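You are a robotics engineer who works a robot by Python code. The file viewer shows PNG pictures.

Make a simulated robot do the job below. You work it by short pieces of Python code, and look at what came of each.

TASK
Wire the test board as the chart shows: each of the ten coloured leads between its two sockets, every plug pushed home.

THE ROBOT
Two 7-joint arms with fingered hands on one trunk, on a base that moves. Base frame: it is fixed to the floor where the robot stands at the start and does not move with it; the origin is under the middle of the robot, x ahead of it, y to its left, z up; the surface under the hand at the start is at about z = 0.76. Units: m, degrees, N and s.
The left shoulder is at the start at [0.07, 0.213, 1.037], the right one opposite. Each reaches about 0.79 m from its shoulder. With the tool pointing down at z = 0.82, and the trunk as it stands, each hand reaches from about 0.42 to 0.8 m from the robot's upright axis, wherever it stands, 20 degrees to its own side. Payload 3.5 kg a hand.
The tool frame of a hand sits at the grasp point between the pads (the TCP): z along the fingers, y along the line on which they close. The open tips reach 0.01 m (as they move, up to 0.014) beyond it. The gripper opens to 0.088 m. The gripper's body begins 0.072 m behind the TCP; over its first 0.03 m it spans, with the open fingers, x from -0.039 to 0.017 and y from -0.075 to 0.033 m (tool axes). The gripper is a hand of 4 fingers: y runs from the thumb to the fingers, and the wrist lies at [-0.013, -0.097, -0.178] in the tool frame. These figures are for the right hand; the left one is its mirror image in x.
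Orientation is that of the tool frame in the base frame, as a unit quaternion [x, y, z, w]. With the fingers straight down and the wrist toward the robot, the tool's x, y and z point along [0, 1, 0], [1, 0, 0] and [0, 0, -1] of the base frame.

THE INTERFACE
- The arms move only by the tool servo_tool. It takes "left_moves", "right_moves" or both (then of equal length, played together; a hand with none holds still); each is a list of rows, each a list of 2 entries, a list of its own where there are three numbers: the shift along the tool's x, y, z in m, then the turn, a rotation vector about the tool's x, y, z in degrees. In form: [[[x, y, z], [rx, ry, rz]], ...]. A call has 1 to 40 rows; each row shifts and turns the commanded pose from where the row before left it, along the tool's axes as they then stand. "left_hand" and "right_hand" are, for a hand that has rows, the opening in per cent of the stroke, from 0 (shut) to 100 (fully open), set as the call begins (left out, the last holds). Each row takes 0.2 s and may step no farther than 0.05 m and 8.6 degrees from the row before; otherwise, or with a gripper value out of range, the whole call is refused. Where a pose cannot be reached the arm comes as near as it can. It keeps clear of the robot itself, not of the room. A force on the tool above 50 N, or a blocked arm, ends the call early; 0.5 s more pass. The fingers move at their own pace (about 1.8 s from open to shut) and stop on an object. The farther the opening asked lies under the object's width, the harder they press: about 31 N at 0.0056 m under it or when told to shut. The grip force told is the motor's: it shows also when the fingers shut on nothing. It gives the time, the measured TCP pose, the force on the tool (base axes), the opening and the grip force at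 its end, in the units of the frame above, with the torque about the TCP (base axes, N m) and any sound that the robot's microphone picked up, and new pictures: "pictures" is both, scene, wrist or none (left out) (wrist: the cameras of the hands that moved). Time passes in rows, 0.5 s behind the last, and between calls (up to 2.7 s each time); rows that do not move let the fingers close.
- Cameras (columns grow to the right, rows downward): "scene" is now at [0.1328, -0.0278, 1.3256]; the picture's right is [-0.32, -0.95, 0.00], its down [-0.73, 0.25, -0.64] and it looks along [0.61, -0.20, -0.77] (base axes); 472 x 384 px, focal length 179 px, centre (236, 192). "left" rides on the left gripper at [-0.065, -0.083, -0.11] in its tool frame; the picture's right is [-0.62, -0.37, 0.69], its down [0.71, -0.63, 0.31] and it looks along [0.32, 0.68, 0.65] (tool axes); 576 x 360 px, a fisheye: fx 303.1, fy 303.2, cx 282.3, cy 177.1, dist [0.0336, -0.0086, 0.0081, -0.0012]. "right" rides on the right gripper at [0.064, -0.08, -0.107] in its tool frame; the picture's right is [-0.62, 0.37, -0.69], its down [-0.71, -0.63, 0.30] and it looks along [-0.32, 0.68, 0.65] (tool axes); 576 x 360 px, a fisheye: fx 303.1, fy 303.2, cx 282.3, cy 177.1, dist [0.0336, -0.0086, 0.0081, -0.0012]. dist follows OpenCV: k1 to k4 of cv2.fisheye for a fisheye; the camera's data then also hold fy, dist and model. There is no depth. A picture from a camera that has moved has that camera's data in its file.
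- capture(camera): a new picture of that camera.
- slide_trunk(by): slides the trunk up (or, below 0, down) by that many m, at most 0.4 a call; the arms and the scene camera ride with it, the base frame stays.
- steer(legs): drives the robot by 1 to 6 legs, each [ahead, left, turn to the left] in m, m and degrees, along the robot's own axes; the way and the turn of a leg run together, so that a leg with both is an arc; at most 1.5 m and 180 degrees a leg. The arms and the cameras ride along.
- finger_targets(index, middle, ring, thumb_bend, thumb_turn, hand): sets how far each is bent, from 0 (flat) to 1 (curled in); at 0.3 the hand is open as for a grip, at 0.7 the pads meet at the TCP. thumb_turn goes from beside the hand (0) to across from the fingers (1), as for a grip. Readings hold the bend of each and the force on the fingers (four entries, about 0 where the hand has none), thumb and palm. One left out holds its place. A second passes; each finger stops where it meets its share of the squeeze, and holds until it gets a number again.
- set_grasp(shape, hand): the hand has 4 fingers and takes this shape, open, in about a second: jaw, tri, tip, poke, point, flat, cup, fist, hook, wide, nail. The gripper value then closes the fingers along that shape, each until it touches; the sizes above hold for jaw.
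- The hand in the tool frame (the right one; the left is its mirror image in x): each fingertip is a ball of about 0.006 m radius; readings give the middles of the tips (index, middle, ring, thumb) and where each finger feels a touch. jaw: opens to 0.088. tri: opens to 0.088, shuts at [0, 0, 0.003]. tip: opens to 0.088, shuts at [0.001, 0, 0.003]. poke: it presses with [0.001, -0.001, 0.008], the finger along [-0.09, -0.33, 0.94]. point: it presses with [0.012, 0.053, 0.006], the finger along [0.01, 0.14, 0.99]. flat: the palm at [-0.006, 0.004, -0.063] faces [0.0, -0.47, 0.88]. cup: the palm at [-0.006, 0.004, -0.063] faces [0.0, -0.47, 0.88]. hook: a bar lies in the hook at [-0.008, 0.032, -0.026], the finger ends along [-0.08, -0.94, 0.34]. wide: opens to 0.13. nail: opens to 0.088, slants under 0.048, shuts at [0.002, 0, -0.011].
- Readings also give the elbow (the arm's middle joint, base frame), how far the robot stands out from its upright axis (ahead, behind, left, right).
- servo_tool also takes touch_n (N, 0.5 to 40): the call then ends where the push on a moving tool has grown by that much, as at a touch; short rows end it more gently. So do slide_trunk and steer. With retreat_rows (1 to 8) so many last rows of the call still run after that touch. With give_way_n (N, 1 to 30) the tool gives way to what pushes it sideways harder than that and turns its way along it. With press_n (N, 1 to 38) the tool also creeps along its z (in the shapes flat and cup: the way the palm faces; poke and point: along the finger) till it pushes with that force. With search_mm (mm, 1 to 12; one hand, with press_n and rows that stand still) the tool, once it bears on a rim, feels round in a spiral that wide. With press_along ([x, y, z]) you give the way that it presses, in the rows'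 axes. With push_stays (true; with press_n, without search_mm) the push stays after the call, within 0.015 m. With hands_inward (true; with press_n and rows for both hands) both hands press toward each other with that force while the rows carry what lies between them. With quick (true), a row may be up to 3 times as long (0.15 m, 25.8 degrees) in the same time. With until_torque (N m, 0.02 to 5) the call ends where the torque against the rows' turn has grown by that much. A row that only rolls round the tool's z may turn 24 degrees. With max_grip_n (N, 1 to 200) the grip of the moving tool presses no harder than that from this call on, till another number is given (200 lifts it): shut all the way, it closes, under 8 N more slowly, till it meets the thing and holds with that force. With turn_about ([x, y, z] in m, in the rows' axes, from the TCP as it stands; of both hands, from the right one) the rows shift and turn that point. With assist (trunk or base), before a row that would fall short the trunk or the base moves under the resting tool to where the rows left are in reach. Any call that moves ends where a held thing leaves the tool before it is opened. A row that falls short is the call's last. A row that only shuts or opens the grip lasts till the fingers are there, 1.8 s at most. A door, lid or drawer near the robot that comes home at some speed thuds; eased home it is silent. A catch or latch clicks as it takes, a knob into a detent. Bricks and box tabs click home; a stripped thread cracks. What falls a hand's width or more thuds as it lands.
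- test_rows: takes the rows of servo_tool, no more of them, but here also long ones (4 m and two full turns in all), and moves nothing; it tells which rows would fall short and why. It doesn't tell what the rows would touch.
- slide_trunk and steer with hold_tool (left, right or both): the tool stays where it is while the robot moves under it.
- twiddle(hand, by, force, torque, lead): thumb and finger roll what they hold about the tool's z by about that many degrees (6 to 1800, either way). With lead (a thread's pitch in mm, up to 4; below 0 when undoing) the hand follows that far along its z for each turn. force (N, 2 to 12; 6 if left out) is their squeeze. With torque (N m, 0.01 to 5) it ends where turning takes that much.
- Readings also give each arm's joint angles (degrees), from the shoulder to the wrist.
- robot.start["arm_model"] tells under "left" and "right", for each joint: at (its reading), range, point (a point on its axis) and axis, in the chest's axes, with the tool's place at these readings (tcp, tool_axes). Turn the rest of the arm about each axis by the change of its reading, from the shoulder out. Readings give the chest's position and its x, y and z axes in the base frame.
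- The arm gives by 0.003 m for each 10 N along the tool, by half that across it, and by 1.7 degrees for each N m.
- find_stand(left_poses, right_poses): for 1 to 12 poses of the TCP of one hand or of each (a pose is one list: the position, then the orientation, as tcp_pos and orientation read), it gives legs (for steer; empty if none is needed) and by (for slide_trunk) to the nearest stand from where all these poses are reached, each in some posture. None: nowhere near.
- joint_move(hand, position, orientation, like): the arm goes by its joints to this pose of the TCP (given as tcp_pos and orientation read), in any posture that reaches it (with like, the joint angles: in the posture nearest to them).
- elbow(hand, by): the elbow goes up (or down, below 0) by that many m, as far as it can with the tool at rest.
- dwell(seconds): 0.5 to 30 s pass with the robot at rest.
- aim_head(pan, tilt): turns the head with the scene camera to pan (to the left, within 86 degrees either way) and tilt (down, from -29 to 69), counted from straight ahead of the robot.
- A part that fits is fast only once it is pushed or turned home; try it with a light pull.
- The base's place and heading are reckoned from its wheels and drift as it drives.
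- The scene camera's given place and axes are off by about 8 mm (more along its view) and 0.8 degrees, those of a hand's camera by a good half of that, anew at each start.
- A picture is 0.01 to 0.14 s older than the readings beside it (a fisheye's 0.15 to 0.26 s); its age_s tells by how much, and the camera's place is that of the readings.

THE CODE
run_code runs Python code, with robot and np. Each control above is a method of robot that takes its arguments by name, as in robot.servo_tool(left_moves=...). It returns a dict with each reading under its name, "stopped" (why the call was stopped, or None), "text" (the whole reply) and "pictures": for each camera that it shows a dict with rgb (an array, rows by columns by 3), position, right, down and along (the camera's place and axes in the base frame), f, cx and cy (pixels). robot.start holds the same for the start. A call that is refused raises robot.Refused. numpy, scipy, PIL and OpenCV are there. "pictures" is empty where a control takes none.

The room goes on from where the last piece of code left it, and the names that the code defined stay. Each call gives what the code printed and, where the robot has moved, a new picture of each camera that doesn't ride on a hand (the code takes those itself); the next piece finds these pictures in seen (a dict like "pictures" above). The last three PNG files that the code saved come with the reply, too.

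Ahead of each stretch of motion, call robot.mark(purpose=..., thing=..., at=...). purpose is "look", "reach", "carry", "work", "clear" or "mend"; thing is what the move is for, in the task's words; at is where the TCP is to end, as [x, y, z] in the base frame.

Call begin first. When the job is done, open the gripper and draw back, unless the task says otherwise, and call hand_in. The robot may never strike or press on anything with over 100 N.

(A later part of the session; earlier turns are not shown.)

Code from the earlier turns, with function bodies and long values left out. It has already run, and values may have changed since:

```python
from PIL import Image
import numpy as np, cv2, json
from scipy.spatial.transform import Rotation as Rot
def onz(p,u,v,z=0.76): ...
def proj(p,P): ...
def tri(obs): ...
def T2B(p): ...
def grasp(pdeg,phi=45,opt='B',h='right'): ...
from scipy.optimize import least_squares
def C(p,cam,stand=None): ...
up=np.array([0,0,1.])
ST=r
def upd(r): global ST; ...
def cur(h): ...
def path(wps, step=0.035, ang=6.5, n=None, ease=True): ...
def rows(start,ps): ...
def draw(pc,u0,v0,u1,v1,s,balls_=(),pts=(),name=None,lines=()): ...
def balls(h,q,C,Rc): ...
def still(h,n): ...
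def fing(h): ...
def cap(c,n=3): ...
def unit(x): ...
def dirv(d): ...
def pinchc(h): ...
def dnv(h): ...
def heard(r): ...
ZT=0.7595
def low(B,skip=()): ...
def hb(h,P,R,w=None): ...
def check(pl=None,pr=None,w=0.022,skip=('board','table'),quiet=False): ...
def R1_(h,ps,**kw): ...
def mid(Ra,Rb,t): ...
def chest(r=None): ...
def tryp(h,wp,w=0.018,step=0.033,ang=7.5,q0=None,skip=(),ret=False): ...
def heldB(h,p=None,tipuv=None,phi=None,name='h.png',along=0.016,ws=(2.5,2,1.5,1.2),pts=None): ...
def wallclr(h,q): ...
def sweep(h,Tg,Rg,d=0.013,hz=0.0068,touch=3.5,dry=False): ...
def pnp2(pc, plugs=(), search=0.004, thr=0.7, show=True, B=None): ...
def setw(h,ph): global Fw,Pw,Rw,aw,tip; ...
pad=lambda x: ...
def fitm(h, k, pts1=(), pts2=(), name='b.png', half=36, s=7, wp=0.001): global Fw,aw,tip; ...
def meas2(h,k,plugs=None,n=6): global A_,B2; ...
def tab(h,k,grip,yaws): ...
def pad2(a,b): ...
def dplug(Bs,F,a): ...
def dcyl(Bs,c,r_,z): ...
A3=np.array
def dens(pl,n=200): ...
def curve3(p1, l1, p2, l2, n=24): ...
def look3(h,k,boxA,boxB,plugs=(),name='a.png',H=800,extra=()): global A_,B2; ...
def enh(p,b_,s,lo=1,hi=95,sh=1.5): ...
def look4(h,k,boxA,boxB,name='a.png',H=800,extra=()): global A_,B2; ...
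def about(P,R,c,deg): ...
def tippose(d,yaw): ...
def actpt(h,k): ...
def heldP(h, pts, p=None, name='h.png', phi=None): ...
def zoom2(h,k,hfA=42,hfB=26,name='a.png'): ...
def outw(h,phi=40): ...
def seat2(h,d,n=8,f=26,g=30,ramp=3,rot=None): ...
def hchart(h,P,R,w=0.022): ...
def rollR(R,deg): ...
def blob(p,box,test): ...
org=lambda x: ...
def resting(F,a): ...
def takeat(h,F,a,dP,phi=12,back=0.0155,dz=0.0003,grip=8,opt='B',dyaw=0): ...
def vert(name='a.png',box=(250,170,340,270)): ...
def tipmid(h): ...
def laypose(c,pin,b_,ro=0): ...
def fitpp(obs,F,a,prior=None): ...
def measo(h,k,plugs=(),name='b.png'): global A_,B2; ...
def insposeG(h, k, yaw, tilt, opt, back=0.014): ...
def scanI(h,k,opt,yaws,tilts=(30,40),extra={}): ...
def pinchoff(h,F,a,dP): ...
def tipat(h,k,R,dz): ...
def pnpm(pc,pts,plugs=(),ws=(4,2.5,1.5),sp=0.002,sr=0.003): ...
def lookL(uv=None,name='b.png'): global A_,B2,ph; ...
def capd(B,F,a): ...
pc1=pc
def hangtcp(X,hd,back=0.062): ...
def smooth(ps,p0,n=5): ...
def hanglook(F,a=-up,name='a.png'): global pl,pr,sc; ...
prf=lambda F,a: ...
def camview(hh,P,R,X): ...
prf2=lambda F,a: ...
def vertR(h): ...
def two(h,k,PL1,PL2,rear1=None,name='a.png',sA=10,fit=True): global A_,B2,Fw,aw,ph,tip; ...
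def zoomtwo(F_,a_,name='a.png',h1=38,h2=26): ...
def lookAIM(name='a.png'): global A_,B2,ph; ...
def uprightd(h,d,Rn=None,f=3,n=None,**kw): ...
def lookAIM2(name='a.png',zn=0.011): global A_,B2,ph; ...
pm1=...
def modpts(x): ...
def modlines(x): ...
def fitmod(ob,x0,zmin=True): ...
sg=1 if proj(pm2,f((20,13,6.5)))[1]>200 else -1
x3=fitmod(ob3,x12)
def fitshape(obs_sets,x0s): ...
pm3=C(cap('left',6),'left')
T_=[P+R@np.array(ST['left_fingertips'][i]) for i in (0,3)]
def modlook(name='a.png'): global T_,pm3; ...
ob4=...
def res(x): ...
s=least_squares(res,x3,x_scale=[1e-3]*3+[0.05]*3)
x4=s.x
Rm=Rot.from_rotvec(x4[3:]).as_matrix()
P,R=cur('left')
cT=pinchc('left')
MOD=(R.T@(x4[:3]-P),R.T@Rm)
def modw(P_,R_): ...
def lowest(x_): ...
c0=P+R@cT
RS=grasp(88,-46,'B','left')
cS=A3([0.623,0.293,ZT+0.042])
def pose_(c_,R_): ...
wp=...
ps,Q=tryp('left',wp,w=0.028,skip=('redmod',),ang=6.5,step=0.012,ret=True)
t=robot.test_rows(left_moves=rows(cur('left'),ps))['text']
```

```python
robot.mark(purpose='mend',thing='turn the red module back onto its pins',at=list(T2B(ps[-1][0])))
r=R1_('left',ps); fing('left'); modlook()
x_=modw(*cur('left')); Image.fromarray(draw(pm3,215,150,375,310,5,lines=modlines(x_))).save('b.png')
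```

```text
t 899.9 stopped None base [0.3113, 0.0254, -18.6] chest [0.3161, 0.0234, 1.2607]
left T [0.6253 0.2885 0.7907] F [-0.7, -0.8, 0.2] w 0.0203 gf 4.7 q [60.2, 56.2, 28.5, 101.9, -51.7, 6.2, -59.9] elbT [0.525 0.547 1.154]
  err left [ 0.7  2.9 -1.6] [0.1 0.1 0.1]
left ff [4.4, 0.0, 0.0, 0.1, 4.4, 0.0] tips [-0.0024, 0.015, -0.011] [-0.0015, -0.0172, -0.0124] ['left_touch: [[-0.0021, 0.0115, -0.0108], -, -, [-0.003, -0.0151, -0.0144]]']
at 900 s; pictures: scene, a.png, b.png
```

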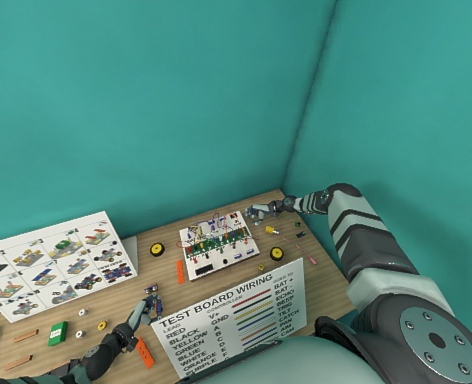

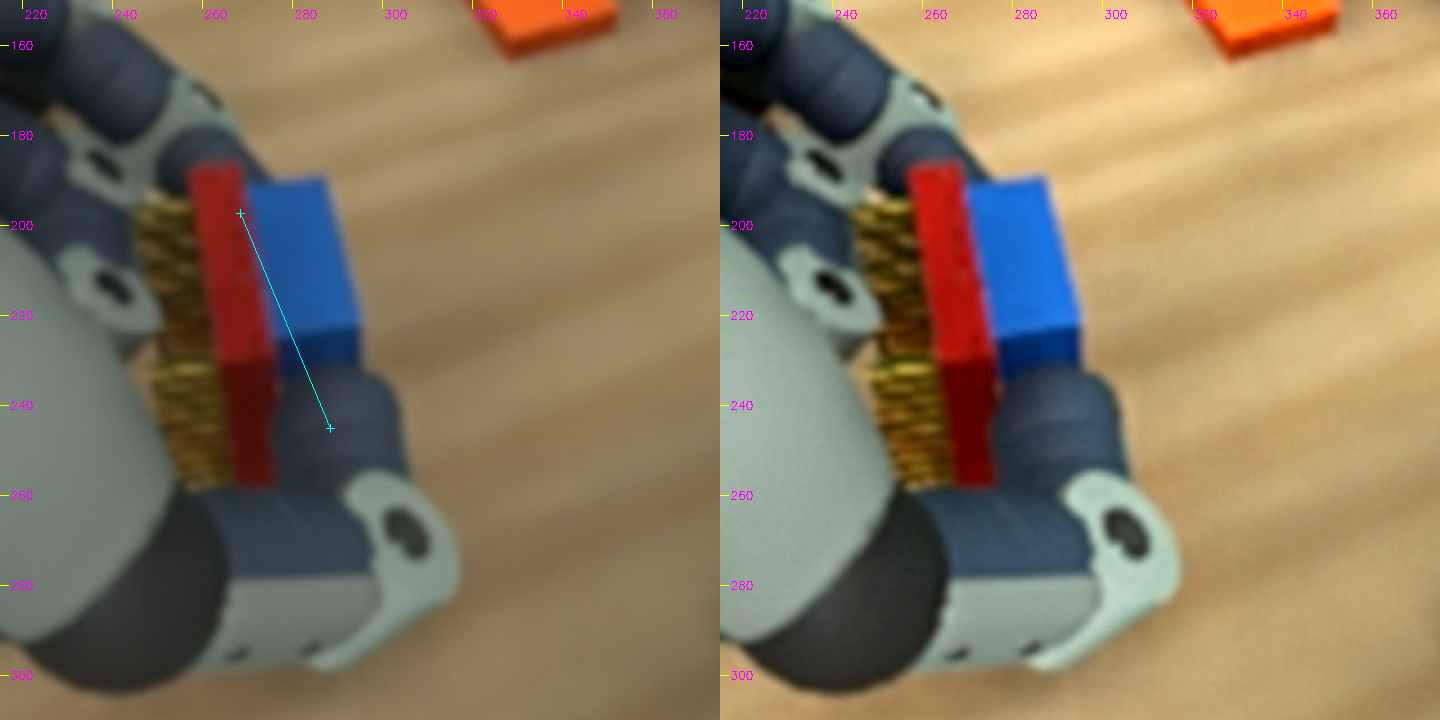

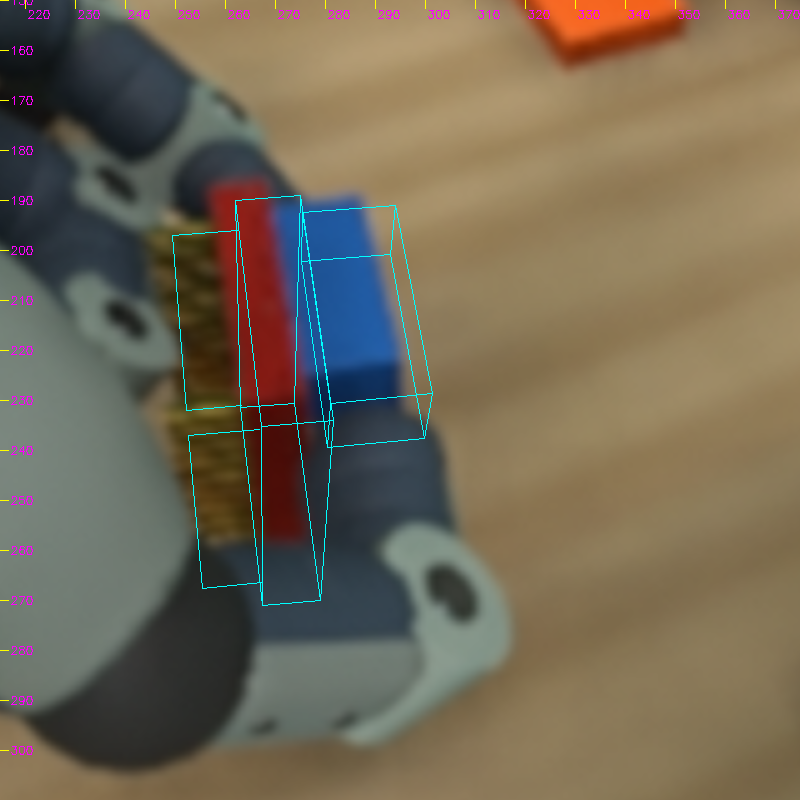

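```python
P,R=cur('left')
r=R1_('left',[(P-0.002*i*up,R) for i in range(1,9)],touch_n=1.8); fing('left')
P,R=cur('left'); c0=P+R@cT; print('pinch height',(c0[2]-ZT)*1e3)
RE=grasp(88,-39,'B','left'); f_=dirv(88)
def arc(th):  # lean from the vertical, degrees -> pinch (forward, up) from the standing start
    t=np.radians(th); rot=lambda x,z,t:(x*np.sin(t)-z*np.cos(t),x*np.cos(t)+z*np.sin(t))
    if th<21: a_,b_=rot(31.0,7.0,t); return a_+7.0,b_
    a_,b_=rot(28.5,13.5,t); return a_+7.0+6.95,b_
h0=(c0[2]-ZT)*1e3; ths=np.r_[2,6,np.arange(12,61,6)]
ps=[pose_(A3([c0[0],c0[1],ZT])+arc(th)[0]*1e-3*f_+(arc(th)[1]+h0-31.0)*1e-3*up,mid(R,RE,min(1,th/80))) for th in ths]
print([np.round(arc(th),1) for th in (0,20,22,60,90)])
r=R1_('left',ps+[ps[-1]],press_n=2.5,press_along=dnv('left')); fing('left'); P,R=cur('left'); print('pinch',np.round((P+R@cT-[c0[0],c0[1],ZT])*1e3,1)); modlook()
```

```text
t 902.0 stopped stopped in row 8 (left hand): the force on the tool changed by as much as was asked; the commanded pose now lies on the row's line, as far along as the tool got base [0.3113, 0.0254, -18.6] chest [0.316, 0.0234, 1.2606]
left T [0.6247 0.287  0.7794] F [0.4, 0.2, 1.1] w 0.0191 gf 4.7 q [57.8, 54.4, 29.3, 99.0, -52.9, 6.2, -59.0] elbT [0.528 0.543 1.139]
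  err left [-0.6 -1.5  4.7] [ 0.  -0.2 -0.1]
left ff [5.4, 0.2, 0.1, 0.1, 7.2, 0.0] tips [-0.0028, 0.0137, -0.0108] [-0.0015, -0.0172, -0.0124] ['left_touch: [[-0.0017, 0.0107, -0.0121], -, -, [-0.001, -0.015, -0.0116]]']
pinch height 29.11935361079976
[array([ 0., 31.]), array([11. , 31.5]), array([12.1, 31.5]), array([31.9, 25.9]), array([42.4, 13.5])]
t 904.6 stopped None base [0.3113, 0.0254, -18.6] chest [0.3153, 0.0228, 1.2613]
left T [0.626  0.3183 0.7775] F [-0.6, -0.3, 3.7] w 0.0192 gf 5.2 q [61.7, 57.6, 26.4, 99.6, -50.0, 6.3, -60.3] elbT [0.523 0.555 1.162]
  err left [ 0.2 -1.5  3.8] [-0.5  0.3 -0.1]
left ff [5.8, 0.2, 0.0, 0.0, 10.5, 0.0] tips [-0.0028, 0.0137, -0.0108] [-0.0029, -0.0167, -0.0126] ['left_touch: [[-0.002, 0.0105, -0.0124], -, -, [-0.0019, -0.0149, -0.0114]]']
pinch [ 1.3 30.5 27.8]
at 905 s; pictures: scene, a.png
```

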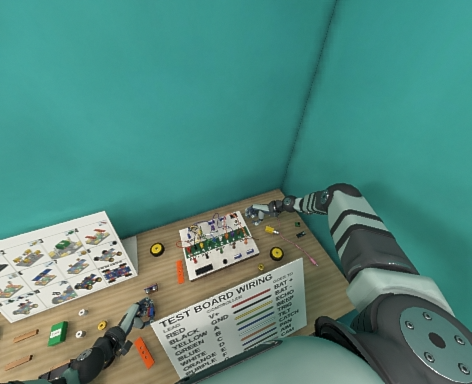

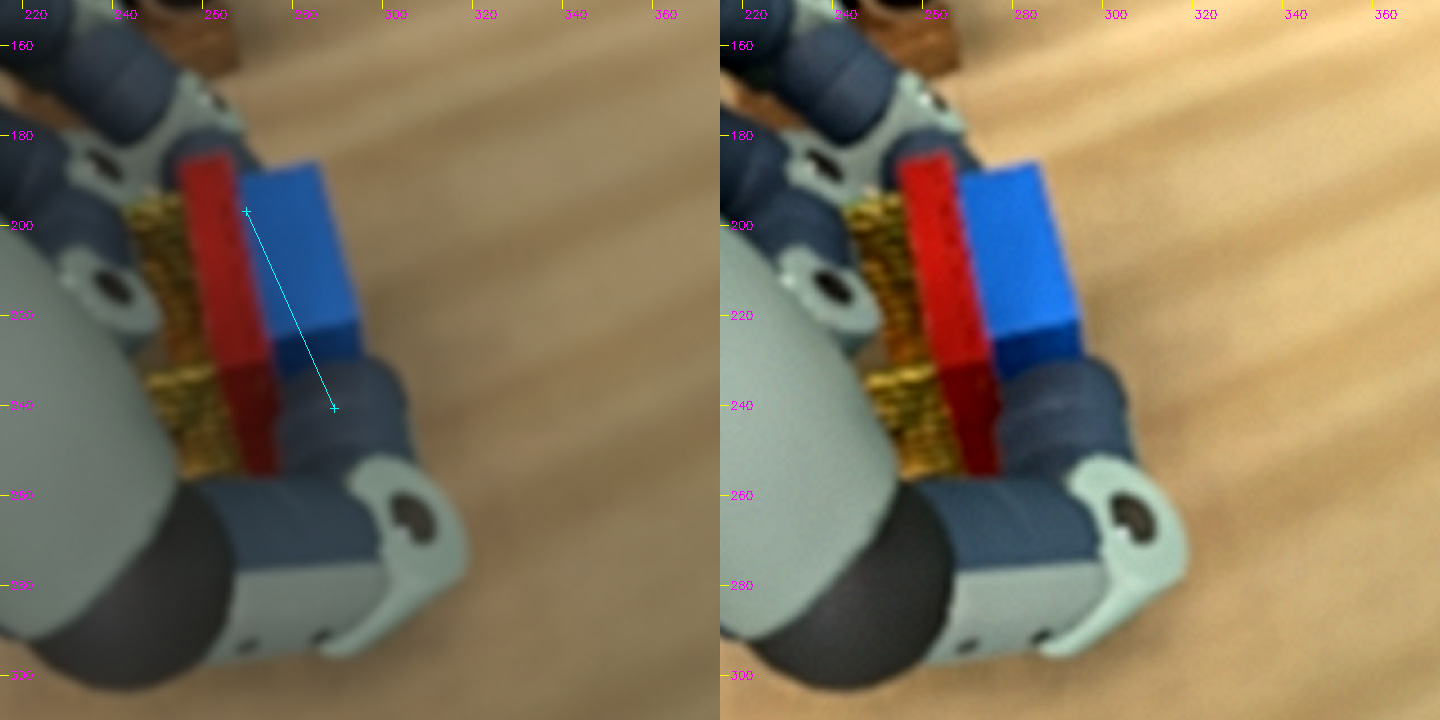

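```python
P,R=cur('left'); c0=P+R@cT; RS=grasp(88,-61,'B','left'); c1=A3([0.623,0.300,ZT+0.034])
wp=[(P,R),pose_(c0+0.005*up-0.004*f_,mid(R,RS,0.2)),pose_(c1,RS)]
ps,Q=tryp('left',wp,w=0.028,skip=('redmod',),ang=5,step=0.006,ret=True); Qs=check(pl=ps,w=0.028,skip=('redmod',))
t=robot.test_rows(left_moves=rows(cur('left'),ps))['text']; print(t[:22])
if t.startswith('every'):
    r=R1_('left',ps,max_grip_n=3,left_hand=0); fing('left'); P,R=cur('left')
    r=R1_('left',[(P-0.0015*i*up,R) for i in range(1,8)],touch_n=1.5); fing('left'); P,R=cur('left'); print('pinch',np.round((P+R@cT-[0,0,ZT])*1e3,1)); modlook()
```

```text
7 rows {'chart': 0.045} {'table': 0.014} end [ 48.  52.  35.  84. -63.  -9. -43.] lim [109.  75. 112.  45.  21. 106. 113.] dq 3 
left 7 rows; near: {'chart': 0.045, 'table': 0.014} end q [ 48.  52.  35.  84. -63.  -9. -43.] 
arm gap 0.286
every row is in reach

t 906.5 stopped None base [0.3113, 0.0254, -18.6] chest [0.3164, 0.0234, 1.2612]
left T [0.6252 0.2916 0.7867] F [0.0, 0.0, -0.8] w 0.0188 gf 2.8 q [47.8, 52.1, 34.1, 84.6, -63.7, -8.6, -43.9] elbT [0.511 0.534 1.114]
  err left [0.7 1.1 0.2] [ 0.3 -0.2 -0.2]
left ff [4.0, 0.5, 0.0, 0.0, 6.7, 0.0] tips [-0.0024, 0.0143, -0.0115] [-0.0024, -0.017, -0.0116] ['left_touch: [[-0.0021, 0.0111, -0.0106], [0.0044, 0.0113, -0.0243], -, [-0.002, -0.0138, -0.0118]]']
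t 907.8 stopped stopped in row 4 (left hand): the force on the tool changed by as much as was asked; the commanded pose now lies on the row's line, as far along as the tool got base [0.3113, 0.0254, -18.6] chest [0.3164, 0.0234, 1.2611]
left T [0.625  0.292  0.7827] F [-0.1, -0.6, -0.1] w 0.0191 gf 2.9 q [47.1, 51.6, 34.4, 83.5, -64.0, -8.6, -43.4] elbT [0.51  0.53  1.108]
  err left [-0.2  0.4  6.5] [ 0.1 -0.2  0. ]
left ff [3.9, 0.7, 0.1, 0.0, 6.8, 0.0] tips [-0.0017, 0.0147, -0.0098] [-0.0024, -0.017, -0.0116] ['left_touch: [[-0.0027, 0.0114, -0.0106], [0.0045, 0.0106, -0.0231], -, [-0.0021, -0.0139, -0.0123]]']
pinch [623.5 301.5  30.3]
at 908 s; pictures: scene, a.png
```

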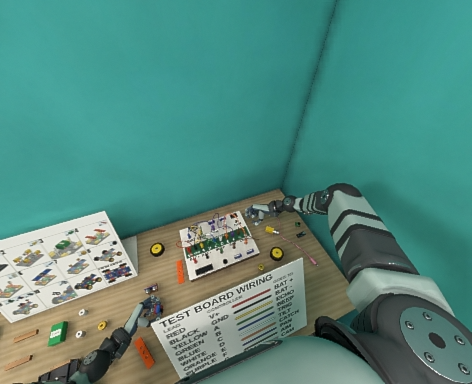

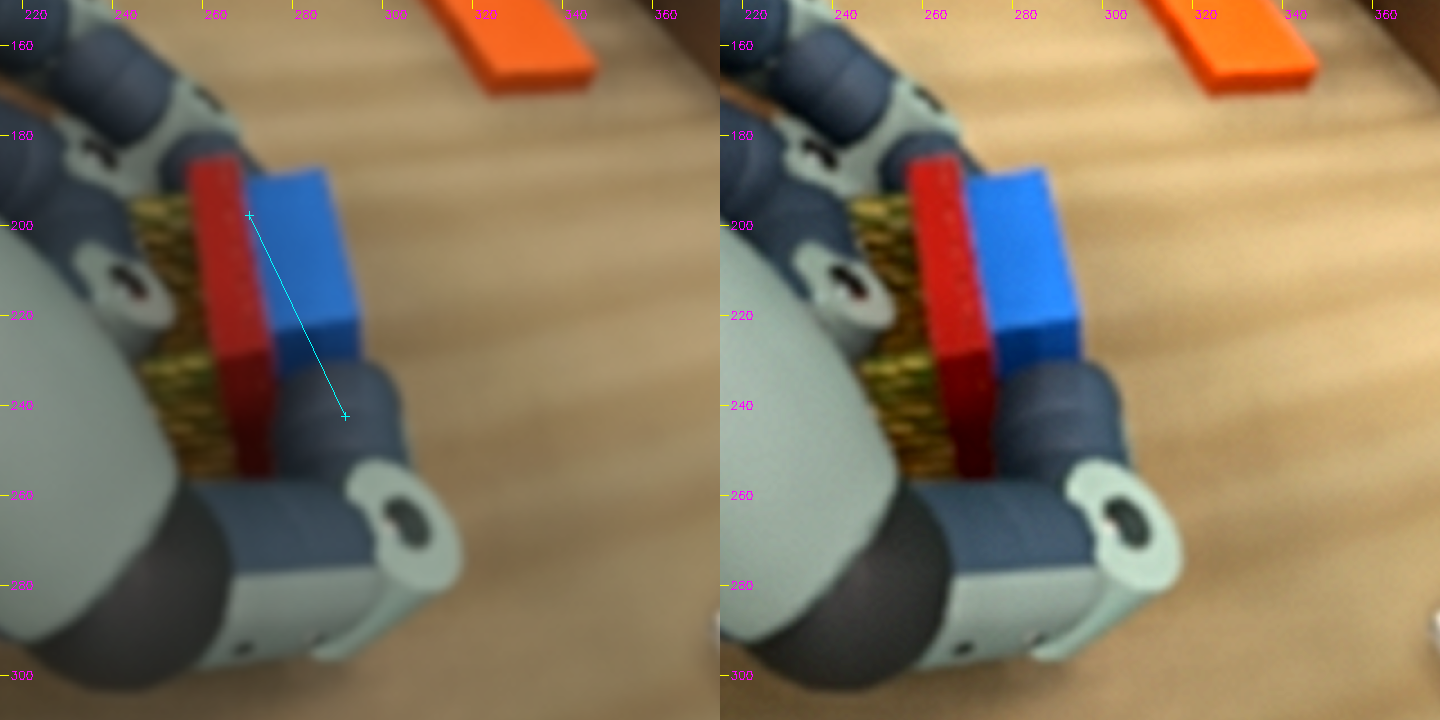

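```python
print(ST['left_bend'],ST['left_fingertips'])
r=upd(robot.finger_targets(middle=1.0,ring=1.0,hand='left')); print(ST['left_bend'],ST['left_fingertips']); fing('left'); print(ST['left_contact_force']); modlook()
```

```text
[0.72, 0.97, 0.99, 0.5, 1.0] [[-0.0017, 0.0147, -0.0098], [0.0073, -0.0027, -0.0452], [0.0206, -0.0053, -0.0509], [-0.0024, -0.017, -0.0116]]
[0.71, 0.98, 0.99, 0.5, 1.0] [[-0.0017, 0.0147, -0.0098], [0.0074, -0.0053, -0.0447], [0.0217, -0.0073, -0.0509], [-0.0024, -0.017, -0.0116]]
left ff [2.5, 0.6, 0.0, 0.0, 5.9, 0.0] tips [-0.0017, 0.0147, -0.0098] [-0.0024, -0.017, -0.0116] ['left_touch: [[-0.0005, 0.0108, -0.0113], [0.0038, 0.0111, -0.0233], -, [-0.0027, -0.0137, -0.0118]]']
[-0.7, 0.1, 0.1]
at 909 s; pictures: scene, a.png
```

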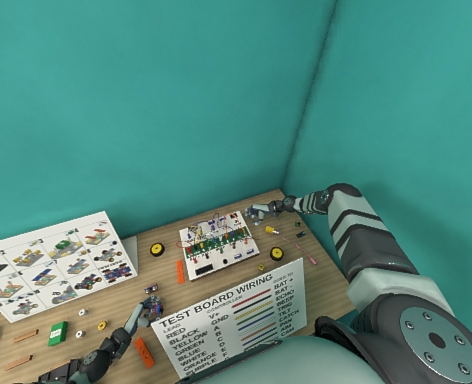

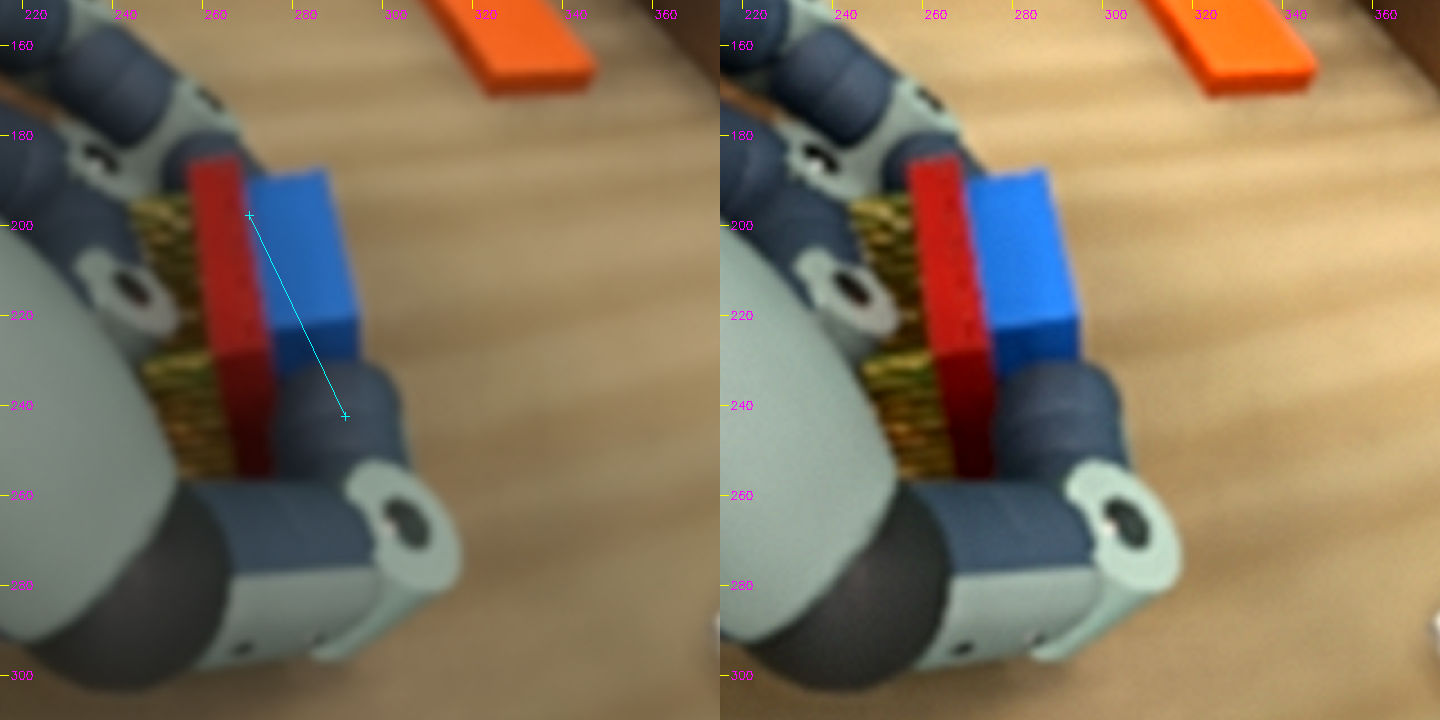

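```python
def fitheld(pts,x0,side=None,ctr=True):
    ob_=[(pm3,(l[0],l[1]*sg,l[2]),uv) for l,uv in pts]
    def res(x):
        f=modpts(x); Rm=Rot.from_rotvec(x[3:]).as_matrix(); m=Rm.T@((T_[0]+T_[1])/2-x[:3])
        o=[(proj(p_,f(l))-np.array(uv))/0.6 for p_,l,uv in ob_]+[[m[1]/(0.001 if ctr else 0.004)]]
        for l,(u_,v_) in side or []:
            a_,b_=proj(pm3,f((20,l[0]*sg,l[1]))),proj(pm3,f((-20,l[0]*sg,l[1]))); o.append([(a_[0]+(b_[0]-a_[0])*(v_-a_[1])/(b_[1]-a_[1])-u_)/0.5])
        return np.concatenate(o)
    s=least_squares(res,x0,x_scale=[1e-3]*3+[0.05]*3); Rm=Rot.from_rotvec(s.x[3:]).as_matrix(); print(np.round(s.x[:3],4),np.round(Rm.T,3).tolist(),np.round(s.fun*0.6,1))
    print('tips',[np.round(Rm.T@(t_-s.x[:3])*1e3,1) for t_ in T_],'lowest %.1f'%(lowest(s.x)*1e3)); Image.fromarray(draw(pm3,215,150,375,310,5,lines=modlines(s.x))).save('b.png'); return s.x
x5=fitheld([((20.2,-13.4,6.5),(256.5,186)),((20.2,13.4,6.5),(262.5,229)),((20.2,-13.4,13),(267.5,184.5)),((20.2,13.4,13),(275,227)),((19.9,-11.2,21.7),(287.5,187.5)),((19.9,11.2,21.7),(295.5,220.5)),((17,11.5,0),(247,231))],modw(*cur('left')),side=[((13.4,6.5),(267,255)),((13.4,13),(276.5,255))])
```

```text
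[0.6289 0.3132 0.7766] [[0.007, 0.238, 0.971], [-0.967, 0.25, -0.055], [-0.256, -0.938, 0.232]] [-0.3  0.4 -0.8 -0.3  1.5  0.4  1.3 -0.2 -0.8 -1.2 -0.8  0.3  0.6  0.4
  0.4 -2.4  1.8]
tips [array([  9. , -14.9,  13.3]), array([10.6, 16.3, 19.4])] lowest -1.5
at 909 s; pictures: b.png
```

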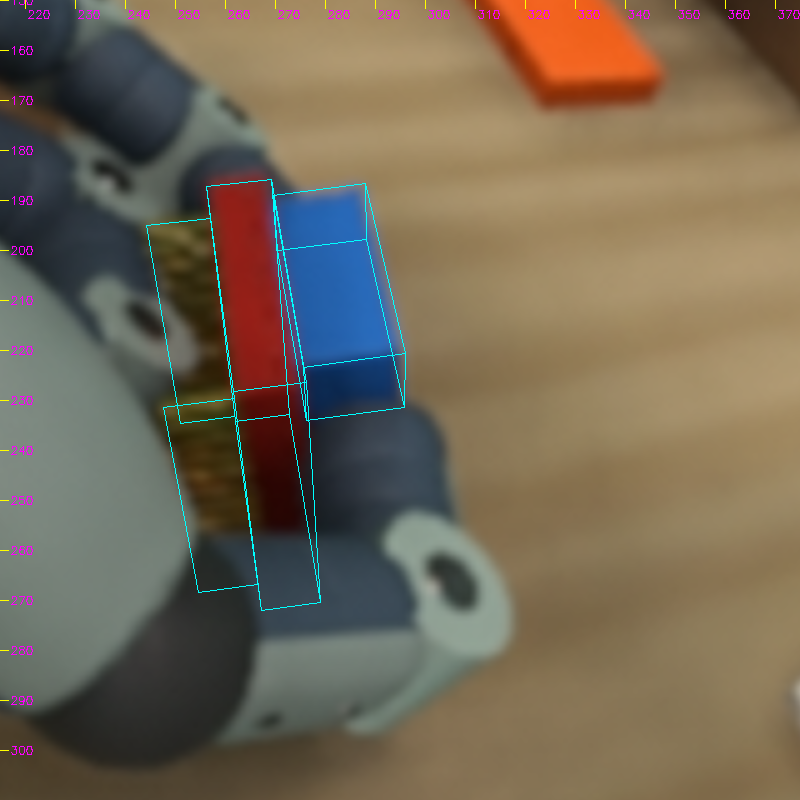

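```python
P,R=cur('left'); Rm=Rot.from_rotvec(x5[3:]).as_matrix(); MOD=(R.T@(x5[:3]-P),R.T@Rm); cT=pinchc('left'); c0=P+R@cT
RS=grasp(88,-66,'B','left'); c1=c0-0.007*f_+0.002*up
ps=path([(P,R),pose_(c1,RS)],n=3); Qs=check(pl=ps,w=0.028,skip=('redmod',))
t=robot.test_rows(left_moves=rows(cur('left'),ps))['text']; print(t[:22])
B=balls('left',Qs['left'][-1],*chest()); lo=low(B,('redmod',)); print([(m,round(lo[m][0]*1e3,1),lo[m][1]) for m in sorted(lo,key=lambda x:lo[x][0])[:4]])
```

```text
left 3 rows; near: {'chart': 0.04, 'table': 0.01, 'wheelL': 0.012} end q [ 43.  50.  38.  79. -67. -12. -38.] 
arm gap 0.286
every row is in reach

[('table', 9.4, 63), ('wheelL', 12.0, 19), ('jig', 25.9, 13), ('sonar2', 30.0, 48)]
at 909 s; pictures: scene
```

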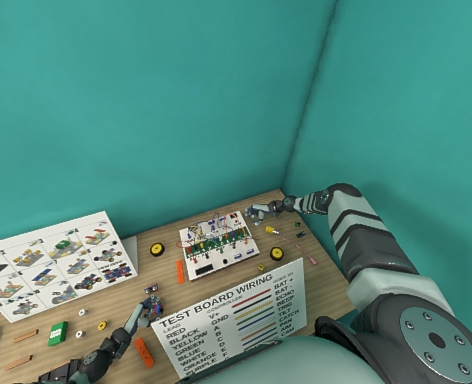

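```python
r=R1_('left',ps); P,R=cur('left')
r=R1_('left',[(P-0.001*i*up+0.0005*i*f_,R) for i in range(1,7)],touch_n=1.2); fing('left')
P,R=cur('left'); c0=P+R@cT; print('pinch',np.round((c0-[0,0,ZT])*1e3,1)); R2=grasp(84,-58,'B','left'); g_=dirv(80)
ps=[pose_(c0+0.0015*g_,R),pose_(c0+0.004*g_+0.0005*up,mid(R,R2,0.2)),pose_(c0+0.007*g_+0.001*up,mid(R,R2,0.6)),pose_(c0+0.009*g_+0.001*up,R2)]
r=R1_('left',ps,left_hand=40); fing('left'); print(heard(r)); P,R=cur('left'); print('pinch',np.round((P+R@cT-[0,0,ZT])*1e3,1)); modlook()
```

```text
t 909.6 stopped None base [0.3113, 0.0254, -18.6] chest [0.3164, 0.0234, 1.2612]
left T [0.6246 0.284  0.7861] F [-0.1, -0.3, -0.2] w 0.0173 gf 4.3 q [42.8, 49.6, 37.5, 78.4, -67.6, -12.1, -37.4] elbT [0.508 0.526 1.096]
  err left [-0.1 -0.4  0.5] [-0.2  0.1 -0.2]
t 911.0 stopped stopped in row 4 (left hand): the force on the tool changed by as much as was asked; the commanded pose now lies on the row's line, as far along as the tool got base [0.3113, 0.0254, -18.6] chest [0.3163, 0.0234, 1.2611]
left T [0.6233 0.2858 0.7834] F [0.8, 0.4, 0.5] w 0.0174 gf 3.9 q [42.3, 49.4, 37.6, 77.6, -67.9, -12.2, -37.1] elbT [0.505 0.523 1.095]
  err left [-1.4 -1.2  3.3] [-0.1  0.1  0.2]
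left ff [2.0, 0.4, 0.0, 0.1, 5.6, 0.0] tips [-0.0022, 0.0158, -0.0098] [-0.0024, -0.017, -0.0116] ['left_touch: [[-0.0015, 0.0104, -0.0109], [0.0036, 0.0122, -0.0232], -, [-0.0029, -0.0145, -0.0119]]']
pinch [622.4 294.8  30.1]
t 912.3 stopped None base [0.3113, 0.0254, -18.6] chest [0.3165, 0.0233, 1.2611]
left T [0.6247 0.2959 0.7816] F [-0.8, 0.2, 0.8] w 0.0364 gf 0.1 q [52.1, 52.3, 30.8, 85.1, -60.4, -9.9, -45.4] elbT [0.52  0.536 1.124]
  err left [ 0.4  0.3 -1.6] [0.5 0.  0. ]
left ff [0.0, 0.0, 0.0, 0.1, 0.1, 0.1] tips [-0.0006, 0.0229, -0.0115] [-0.0013, -0.0246, -0.0121] []
[]
pinch [624.4 303.9  29.6]
at 912 s; pictures: scene, a.png
```

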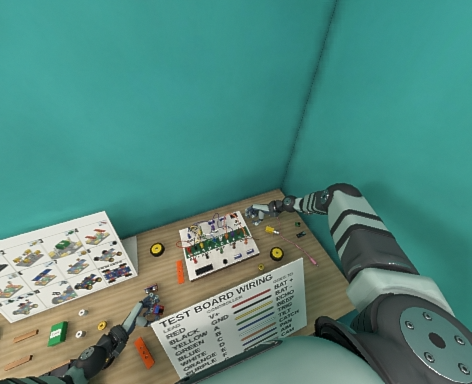

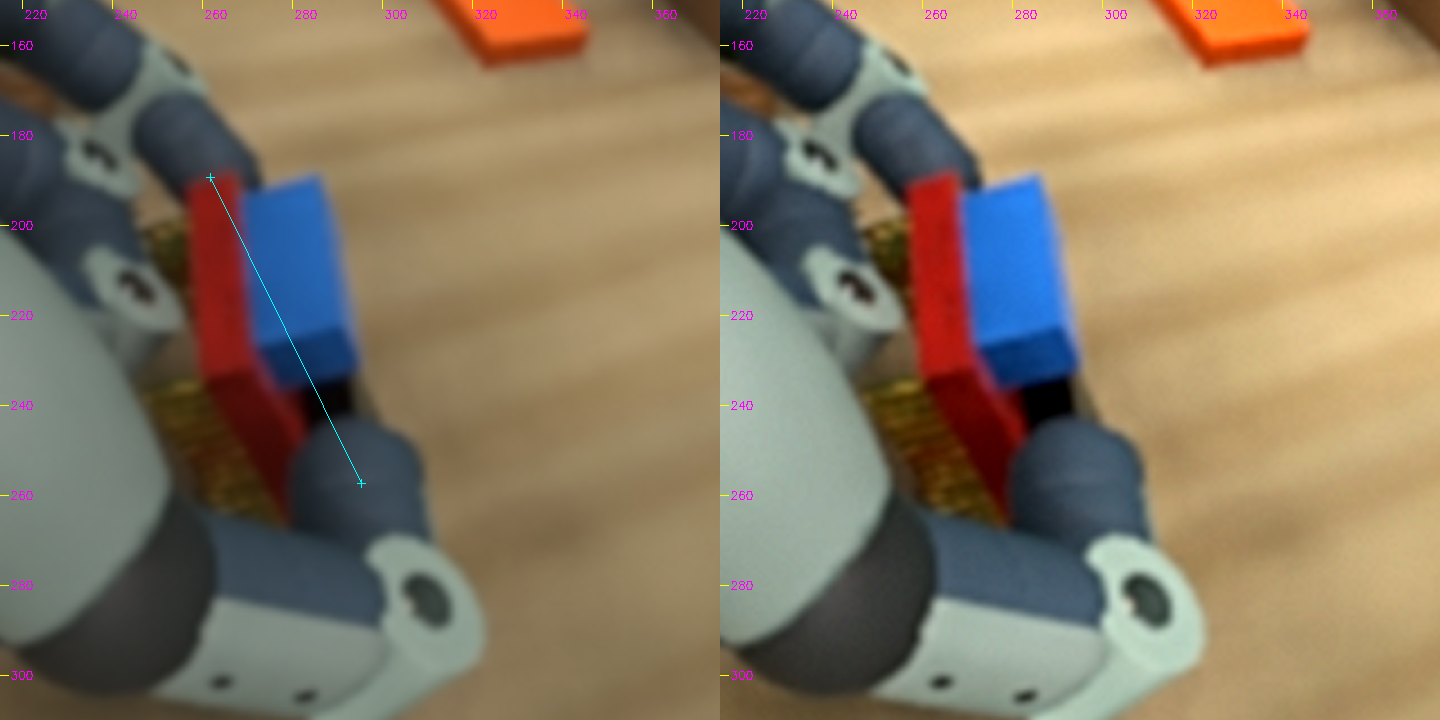

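```python
x6=fitheld([((20.2,-13.4,6.5),(256,190.5)),((20.2,13.4,6.5),(261,233.5)),((20.2,-13.4,13),(267,188)),((20.2,13.4,13),(271,231.5)),((19.9,-11.2,21.7),(286,189)),((19.9,11.2,21.7),(290.5,222)),((11.5,11.2,21.7),(295,232.5))],x5,side=[((13.4,6.5),(279,266)),((13.4,13),(283,248))],ctr=False)
Rm=Rot.from_rotvec(x6[3:]).as_matrix(); print('lean',np.degrees(np.arccos(Rm[2,0])),'dir',np.degrees(np.arctan2(Rm[1,0],Rm[0,0])))
```

```text
[0.6313 0.3108 0.7712] [[0.078, 0.41, 0.909], [-0.935, 0.346, -0.076], [-0.345, -0.844, 0.41]] [ 0.3  0.9 -1.4  0.4  1.2  0.3  1.9 -0.8 -1.1 -1.5  0.2  0.7 -0.3 -0.3
  0.4  0.3 -0.9]
tips [array([ 13.6, -20.2,   7.8]), array([12.9, 25.7, 20.2])] lowest -4.8
lean 24.65034944534113 dir 79.25286752475498
at 912 s; pictures: b.png
```

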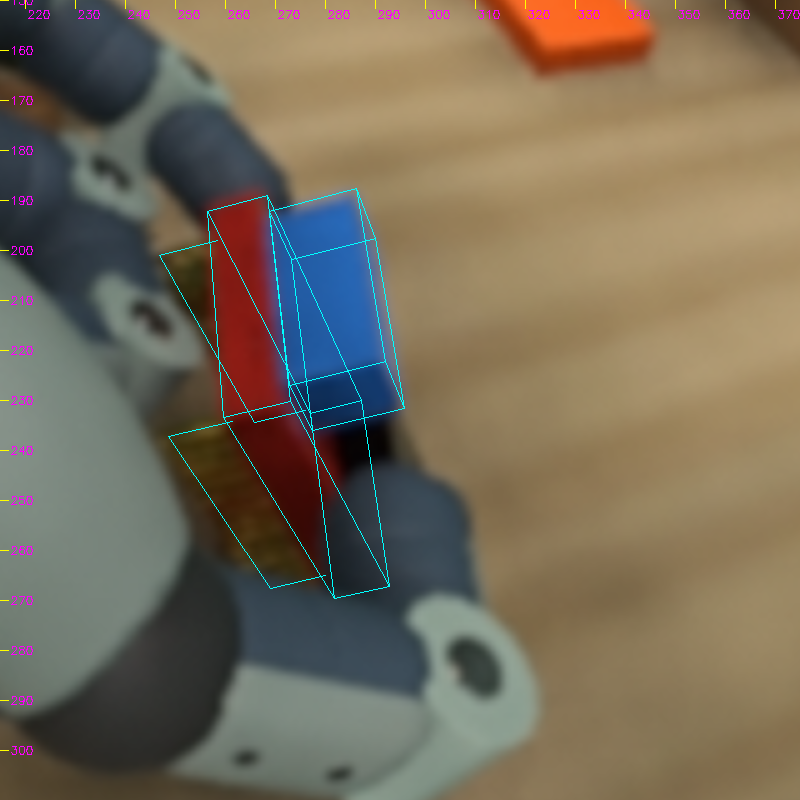

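```python
def ontable(x_):
    x_=x_.copy(); d=unit(pm3['position']-x_[:3]); x_[:3]+=d*(-lowest(x_))/d[2]*0.8; return x_
x6b=ontable(x6); Rm=Rot.from_rotvec(x6b[3:]).as_matrix(); print([np.round(Rm.T@(t_-x6b[:3])*1e3,1) for t_ in T_])
P,R=cur('left'); cT=pinchc('left'); c0=P+R@cT; c1=modpts(x6b)((13.5,0,7.5)); print(np.round((c1-c0)*1e3,1))
R2=grasp(71,-52,'B','left'); ps=path([(P,R),pose_(c1+0.001*dirv(-19),R2)],n=4); Qs=check(pl=ps,w=0.036,skip=('redmod',))
t=robot.test_rows(left_moves=rows(cur('left'),ps))['text']; print(t[:22])
if t.startswith('every'): r=R1_('left',ps+[ps[-1]]); fing('left'); print(heard(r)); modlook()
```

```text
[array([  9.6, -23. ,   6.7]), array([ 8.9, 22.9, 19.1])]
[2.1 6.3 1.6]
left 4 rows; near: {'table': 0.013, 'sonar2': 0.012} end q [ 62.  51.  24.  84. -52. -17. -49.] 
arm gap 0.286
every row is in reach

t 913.5 stopped None base [0.3113, 0.0254, -18.6] chest [0.3167, 0.0233, 1.2612]
left T [0.6274 0.3013 0.7832] F [0.0, 0.5, -0.9] w 0.0356 gf 0.0 q [63.0, 51.1, 23.4, 85.1, -52.4, -16.8, -49.5] elbT [0.544 0.532 1.148]
  err left [ 1.4 -1.5  0.8] [ 0.   0.3 -0. ]
left ff [0.0, 0.0, 0.0, 0.0, 0.1, 0.0] tips [-0.0008, 0.0237, -0.0111] [-0.0016, -0.0235, -0.0118] []
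[]
at 914 s; pictures: scene, a.png
```

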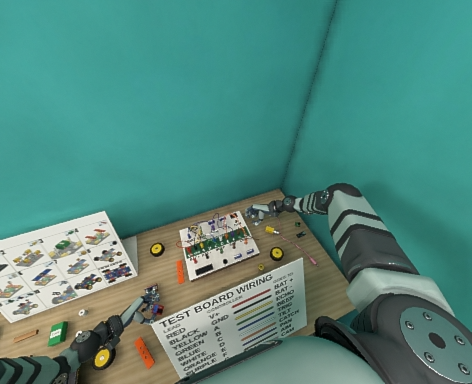

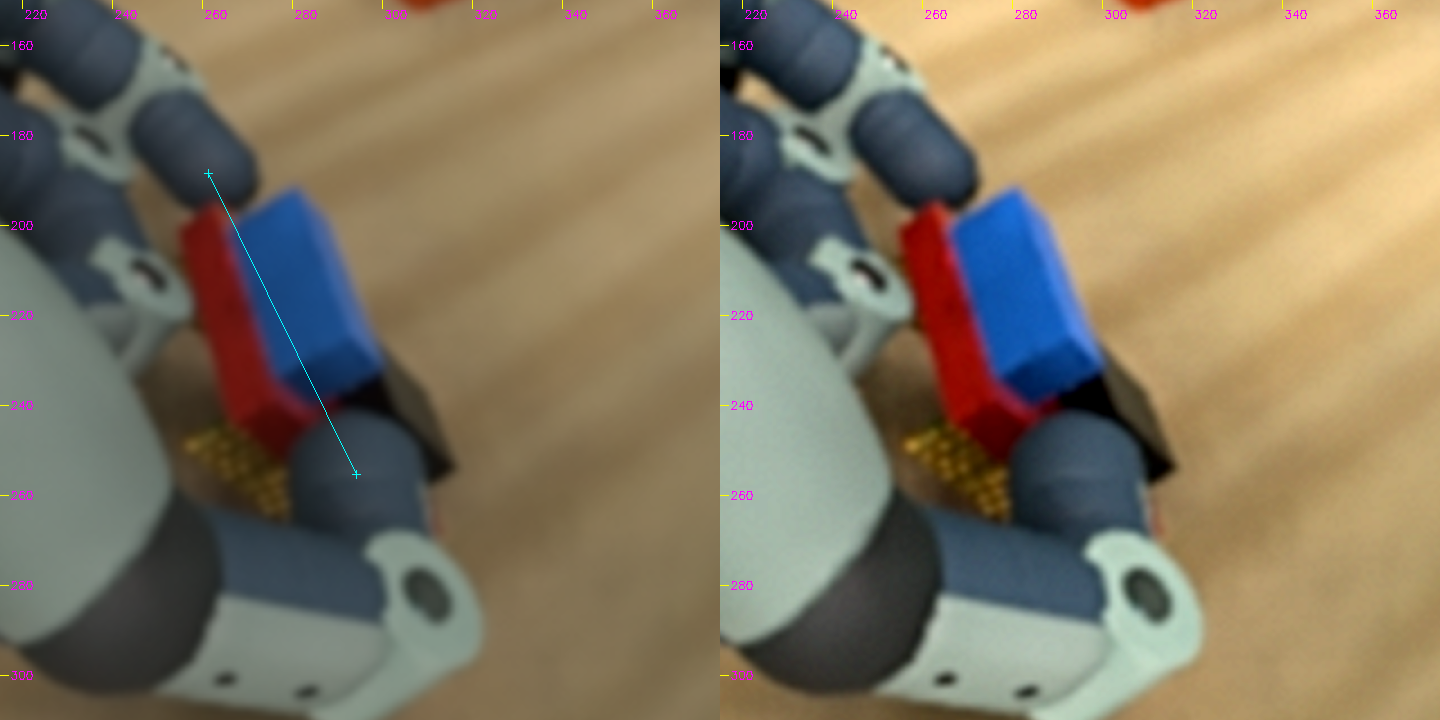

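```python
x7=fitheld([((20.2,-13.4,6.5),(255,201.5)),((20.2,13.4,6.5),(266,244)),((20.2,-13.4,13),(263,194.5)),((20.2,13.4,13),(274.5,238)),((19.9,-11.2,21.7),(280.5,191.5)),((19.9,11.2,21.7),(291,226)),((11.5,11.2,21.7),(300,232)),((17,11.5,0),(256,248))],x6b,ctr=False)
x7=ontable(x7); Rm=Rot.from_rotvec(x7[3:]).as_matrix(); print('lean',np.degrees(np.arccos(Rm[2,0])),'dir',np.degrees(np.arctan2(Rm[1,0],Rm[0,0])),'pins face',np.degrees(np.arctan2(-Rm[1,2],-Rm[0,2])),'pivot',modpts(x7)((-17.5,0,0)))
```

```text
[0.6328 0.3102 0.7702] [[0.208, 0.541, 0.815], [-0.895, 0.441, -0.065], [-0.395, -0.716, 0.576]] [-0.6 -0.3 -1.3 -0.2  1.5  0.8  1.6 -0.1 -0.8 -1.  -0.1 -0.1 -0.9  0.5
  0.6  0.4  0.1]
tips [array([ 15.9, -22.9,  10.3]), array([16. , 23.8, 17.5])] lowest -3.9
lean 35.431329343864505 dir 68.98791972809417 pins face 61.13076563019215 pivot [0.62741842 0.30223465 0.75905458]
at 914 s; pictures: b.png
```

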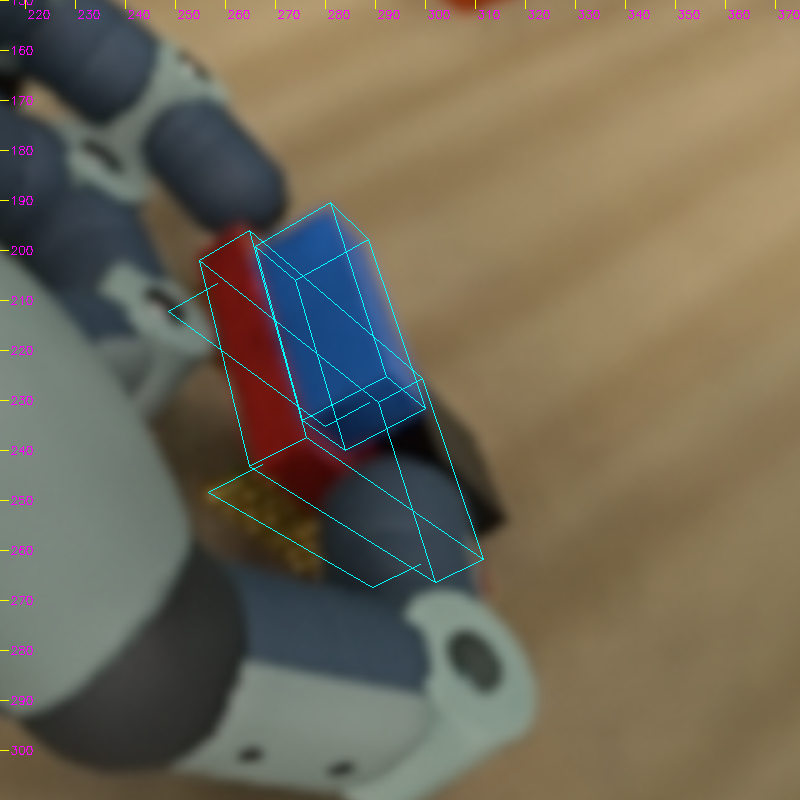

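```python
P,R=cur('left'); KN=np.array([0.0075,0.003,-0.020]); piv=modpts(x7)((-17.5,0,0)); g_=dirv(63); axr=np.cross(up,g_)
k0=P+R@KN; print('knuckle rel pivot',np.round([(k0-piv)@g_*1e3,(k0-piv)[2]*1e3],1),np.round(Rm.T@(k0-x7[:3])*1e3,1))
R2=grasp(66,-40,'B','left'); ps=[]
for i in range(1,9):
    th=36*i/8; Ri=mid(R,R2,i/8); ki=piv+Rot.from_rotvec(np.radians(th)*axr).apply(k0-piv)+0.0003*i*g_; ps.append((ki-Ri@KN,Ri))
for i in range(1,4): ps.append((ps[7][0]+0.0025*i*g_+0.0005*i*up,R2))
Qs=check(pl=ps,w=0.036,skip=('redmod',)); print([np.round(((p_[0]+p_[1]@cT)[2]-ZT)*1e3) for p_ in ps])
t=robot.test_rows(left_moves=rows(cur('left'),ps))['text']; print(t[:22])
```

```text
knuckle rel pivot [19.7 30.5] [18.7 -2.8  1.4]
left 11 rows; near: {'table': 0.004, 'sonar2': -0.0} end q [ 69.  49.  18.  85. -46. -12. -57.] 
arm gap 0.286
[np.float64(30.0), np.float64(28.0), np.float64(25.0), np.float64(23.0), np.float64(20.0), np.float64(18.0), np.float64(15.0), np.float64(12.0), np.float64(12.0), np.float64(13.0), np.float64(13.0)]
every row is in reach
at 914 s; pictures: scene
```

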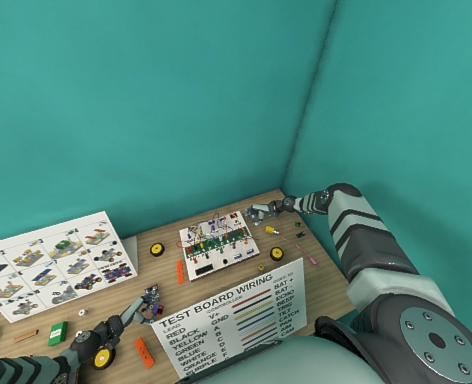

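```python
Image.fromarray(enh(pm1,(250,140,325,220),10,sh=0.7,hi=99)).save('a.png')
for a_,b_ in (((267,37),(294.5,168)),((274,77),(283.5,195))):
    X,e=tri([(pc1,*a_),(pm1,*b_)]); print(np.round(X,4),e)
for uv in ((309.5,80),(297,29)): print(np.round(onz(pc1,*uv,ZT),4))
for p_ in ps[5::2]:
    B=hb('left',*p_,0.036); lo=low(B,('redmod',)); i=lo['sonar2'][1]; print(i,np.round(B[i],4),lo['sonar2'])
```

```text
[0.6944 0.3092 0.7823] [array([ 0. , -0.9]), array([-0.4,  0.4])]
[0.693  0.336  0.7837] [array([-0. , -1.2]), array([-0.5,  0.7])]
[0.6966 0.3401 0.7595]
[0.6977 0.3038 0.7595]
29 [0.6779 0.3204 0.799  0.0085] (0.00363739609237141, 29)
29 [0.6785 0.3213 0.794  0.0085] (0.0029530559973610163, 29)
29 [0.6808 0.3258 0.795  0.0085] (0.000683103498663247, 29)
at 914 s; pictures: a.png
```

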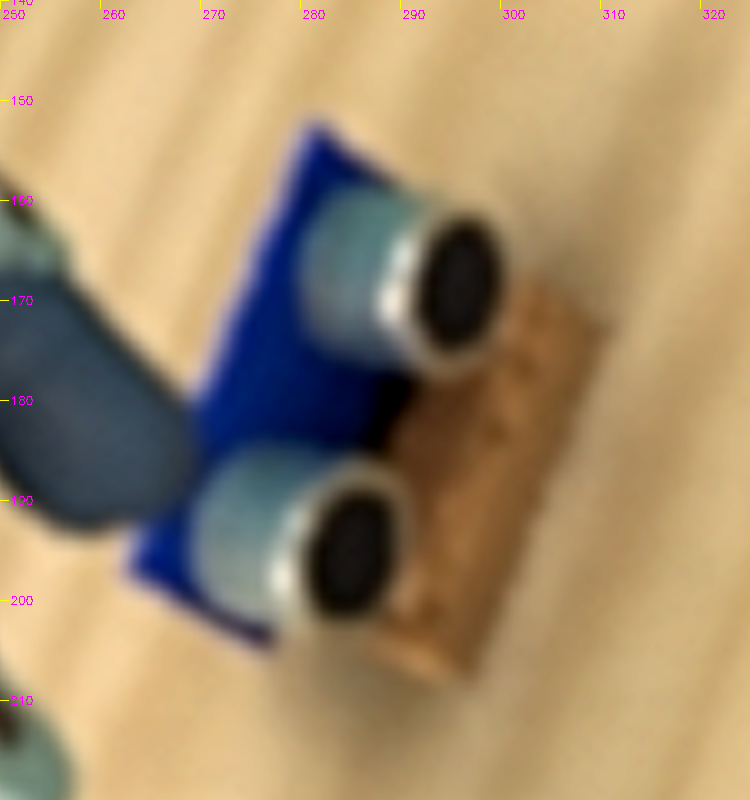

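```python
R2=grasp(72,-40,'B','left'); ps=[]
for i in range(1,9):
    th=36*i/8; Ri=mid(R,R2,i/8); ki=piv+Rot.from_rotvec(np.radians(th)*axr).apply(k0-piv)+0.0003*i*g_+0.00022*i*dirv(153); ps.append((ki-Ri@KN,Ri))
for i in range(1,4): ps.append((ps[7][0]+0.0025*i*dirv(85)+0.0005*i*up,R2))
Qs=check(pl=ps,w=0.036,skip=('redmod',))
r=R1_('left',ps,touch_n=2.5); fing('left'); print(heard(r)); modlook()
```

```text
left 11 rows; near: {'table': 0.004, 'sonar2': 0.003} end q [ 67.  51.  20.  88. -47.  -7. -57.] 
arm gap 0.286
t 916.3 stopped None base [0.3113, 0.0254, -18.6] chest [0.3167, 0.0233, 1.2611]
left T [0.633  0.3272 0.7633] F [0.1, -1.2, 0.1] w 0.0356 gf 0.0 q [66.7, 51.3, 19.3, 87.9, -48.5, -7.5, -57.5] elbT [0.549 0.533 1.161]
  err left [-1.9  1.4  0.2] [-0.5 -0.3 -0. ]
left ff [0.0, 0.0, 0.0, 0.0, 0.1, 0.0] tips [-0.0008, 0.0237, -0.0111] [-0.0016, -0.0235, -0.0118] []
[]
at 916 s; pictures: scene, a.png
```

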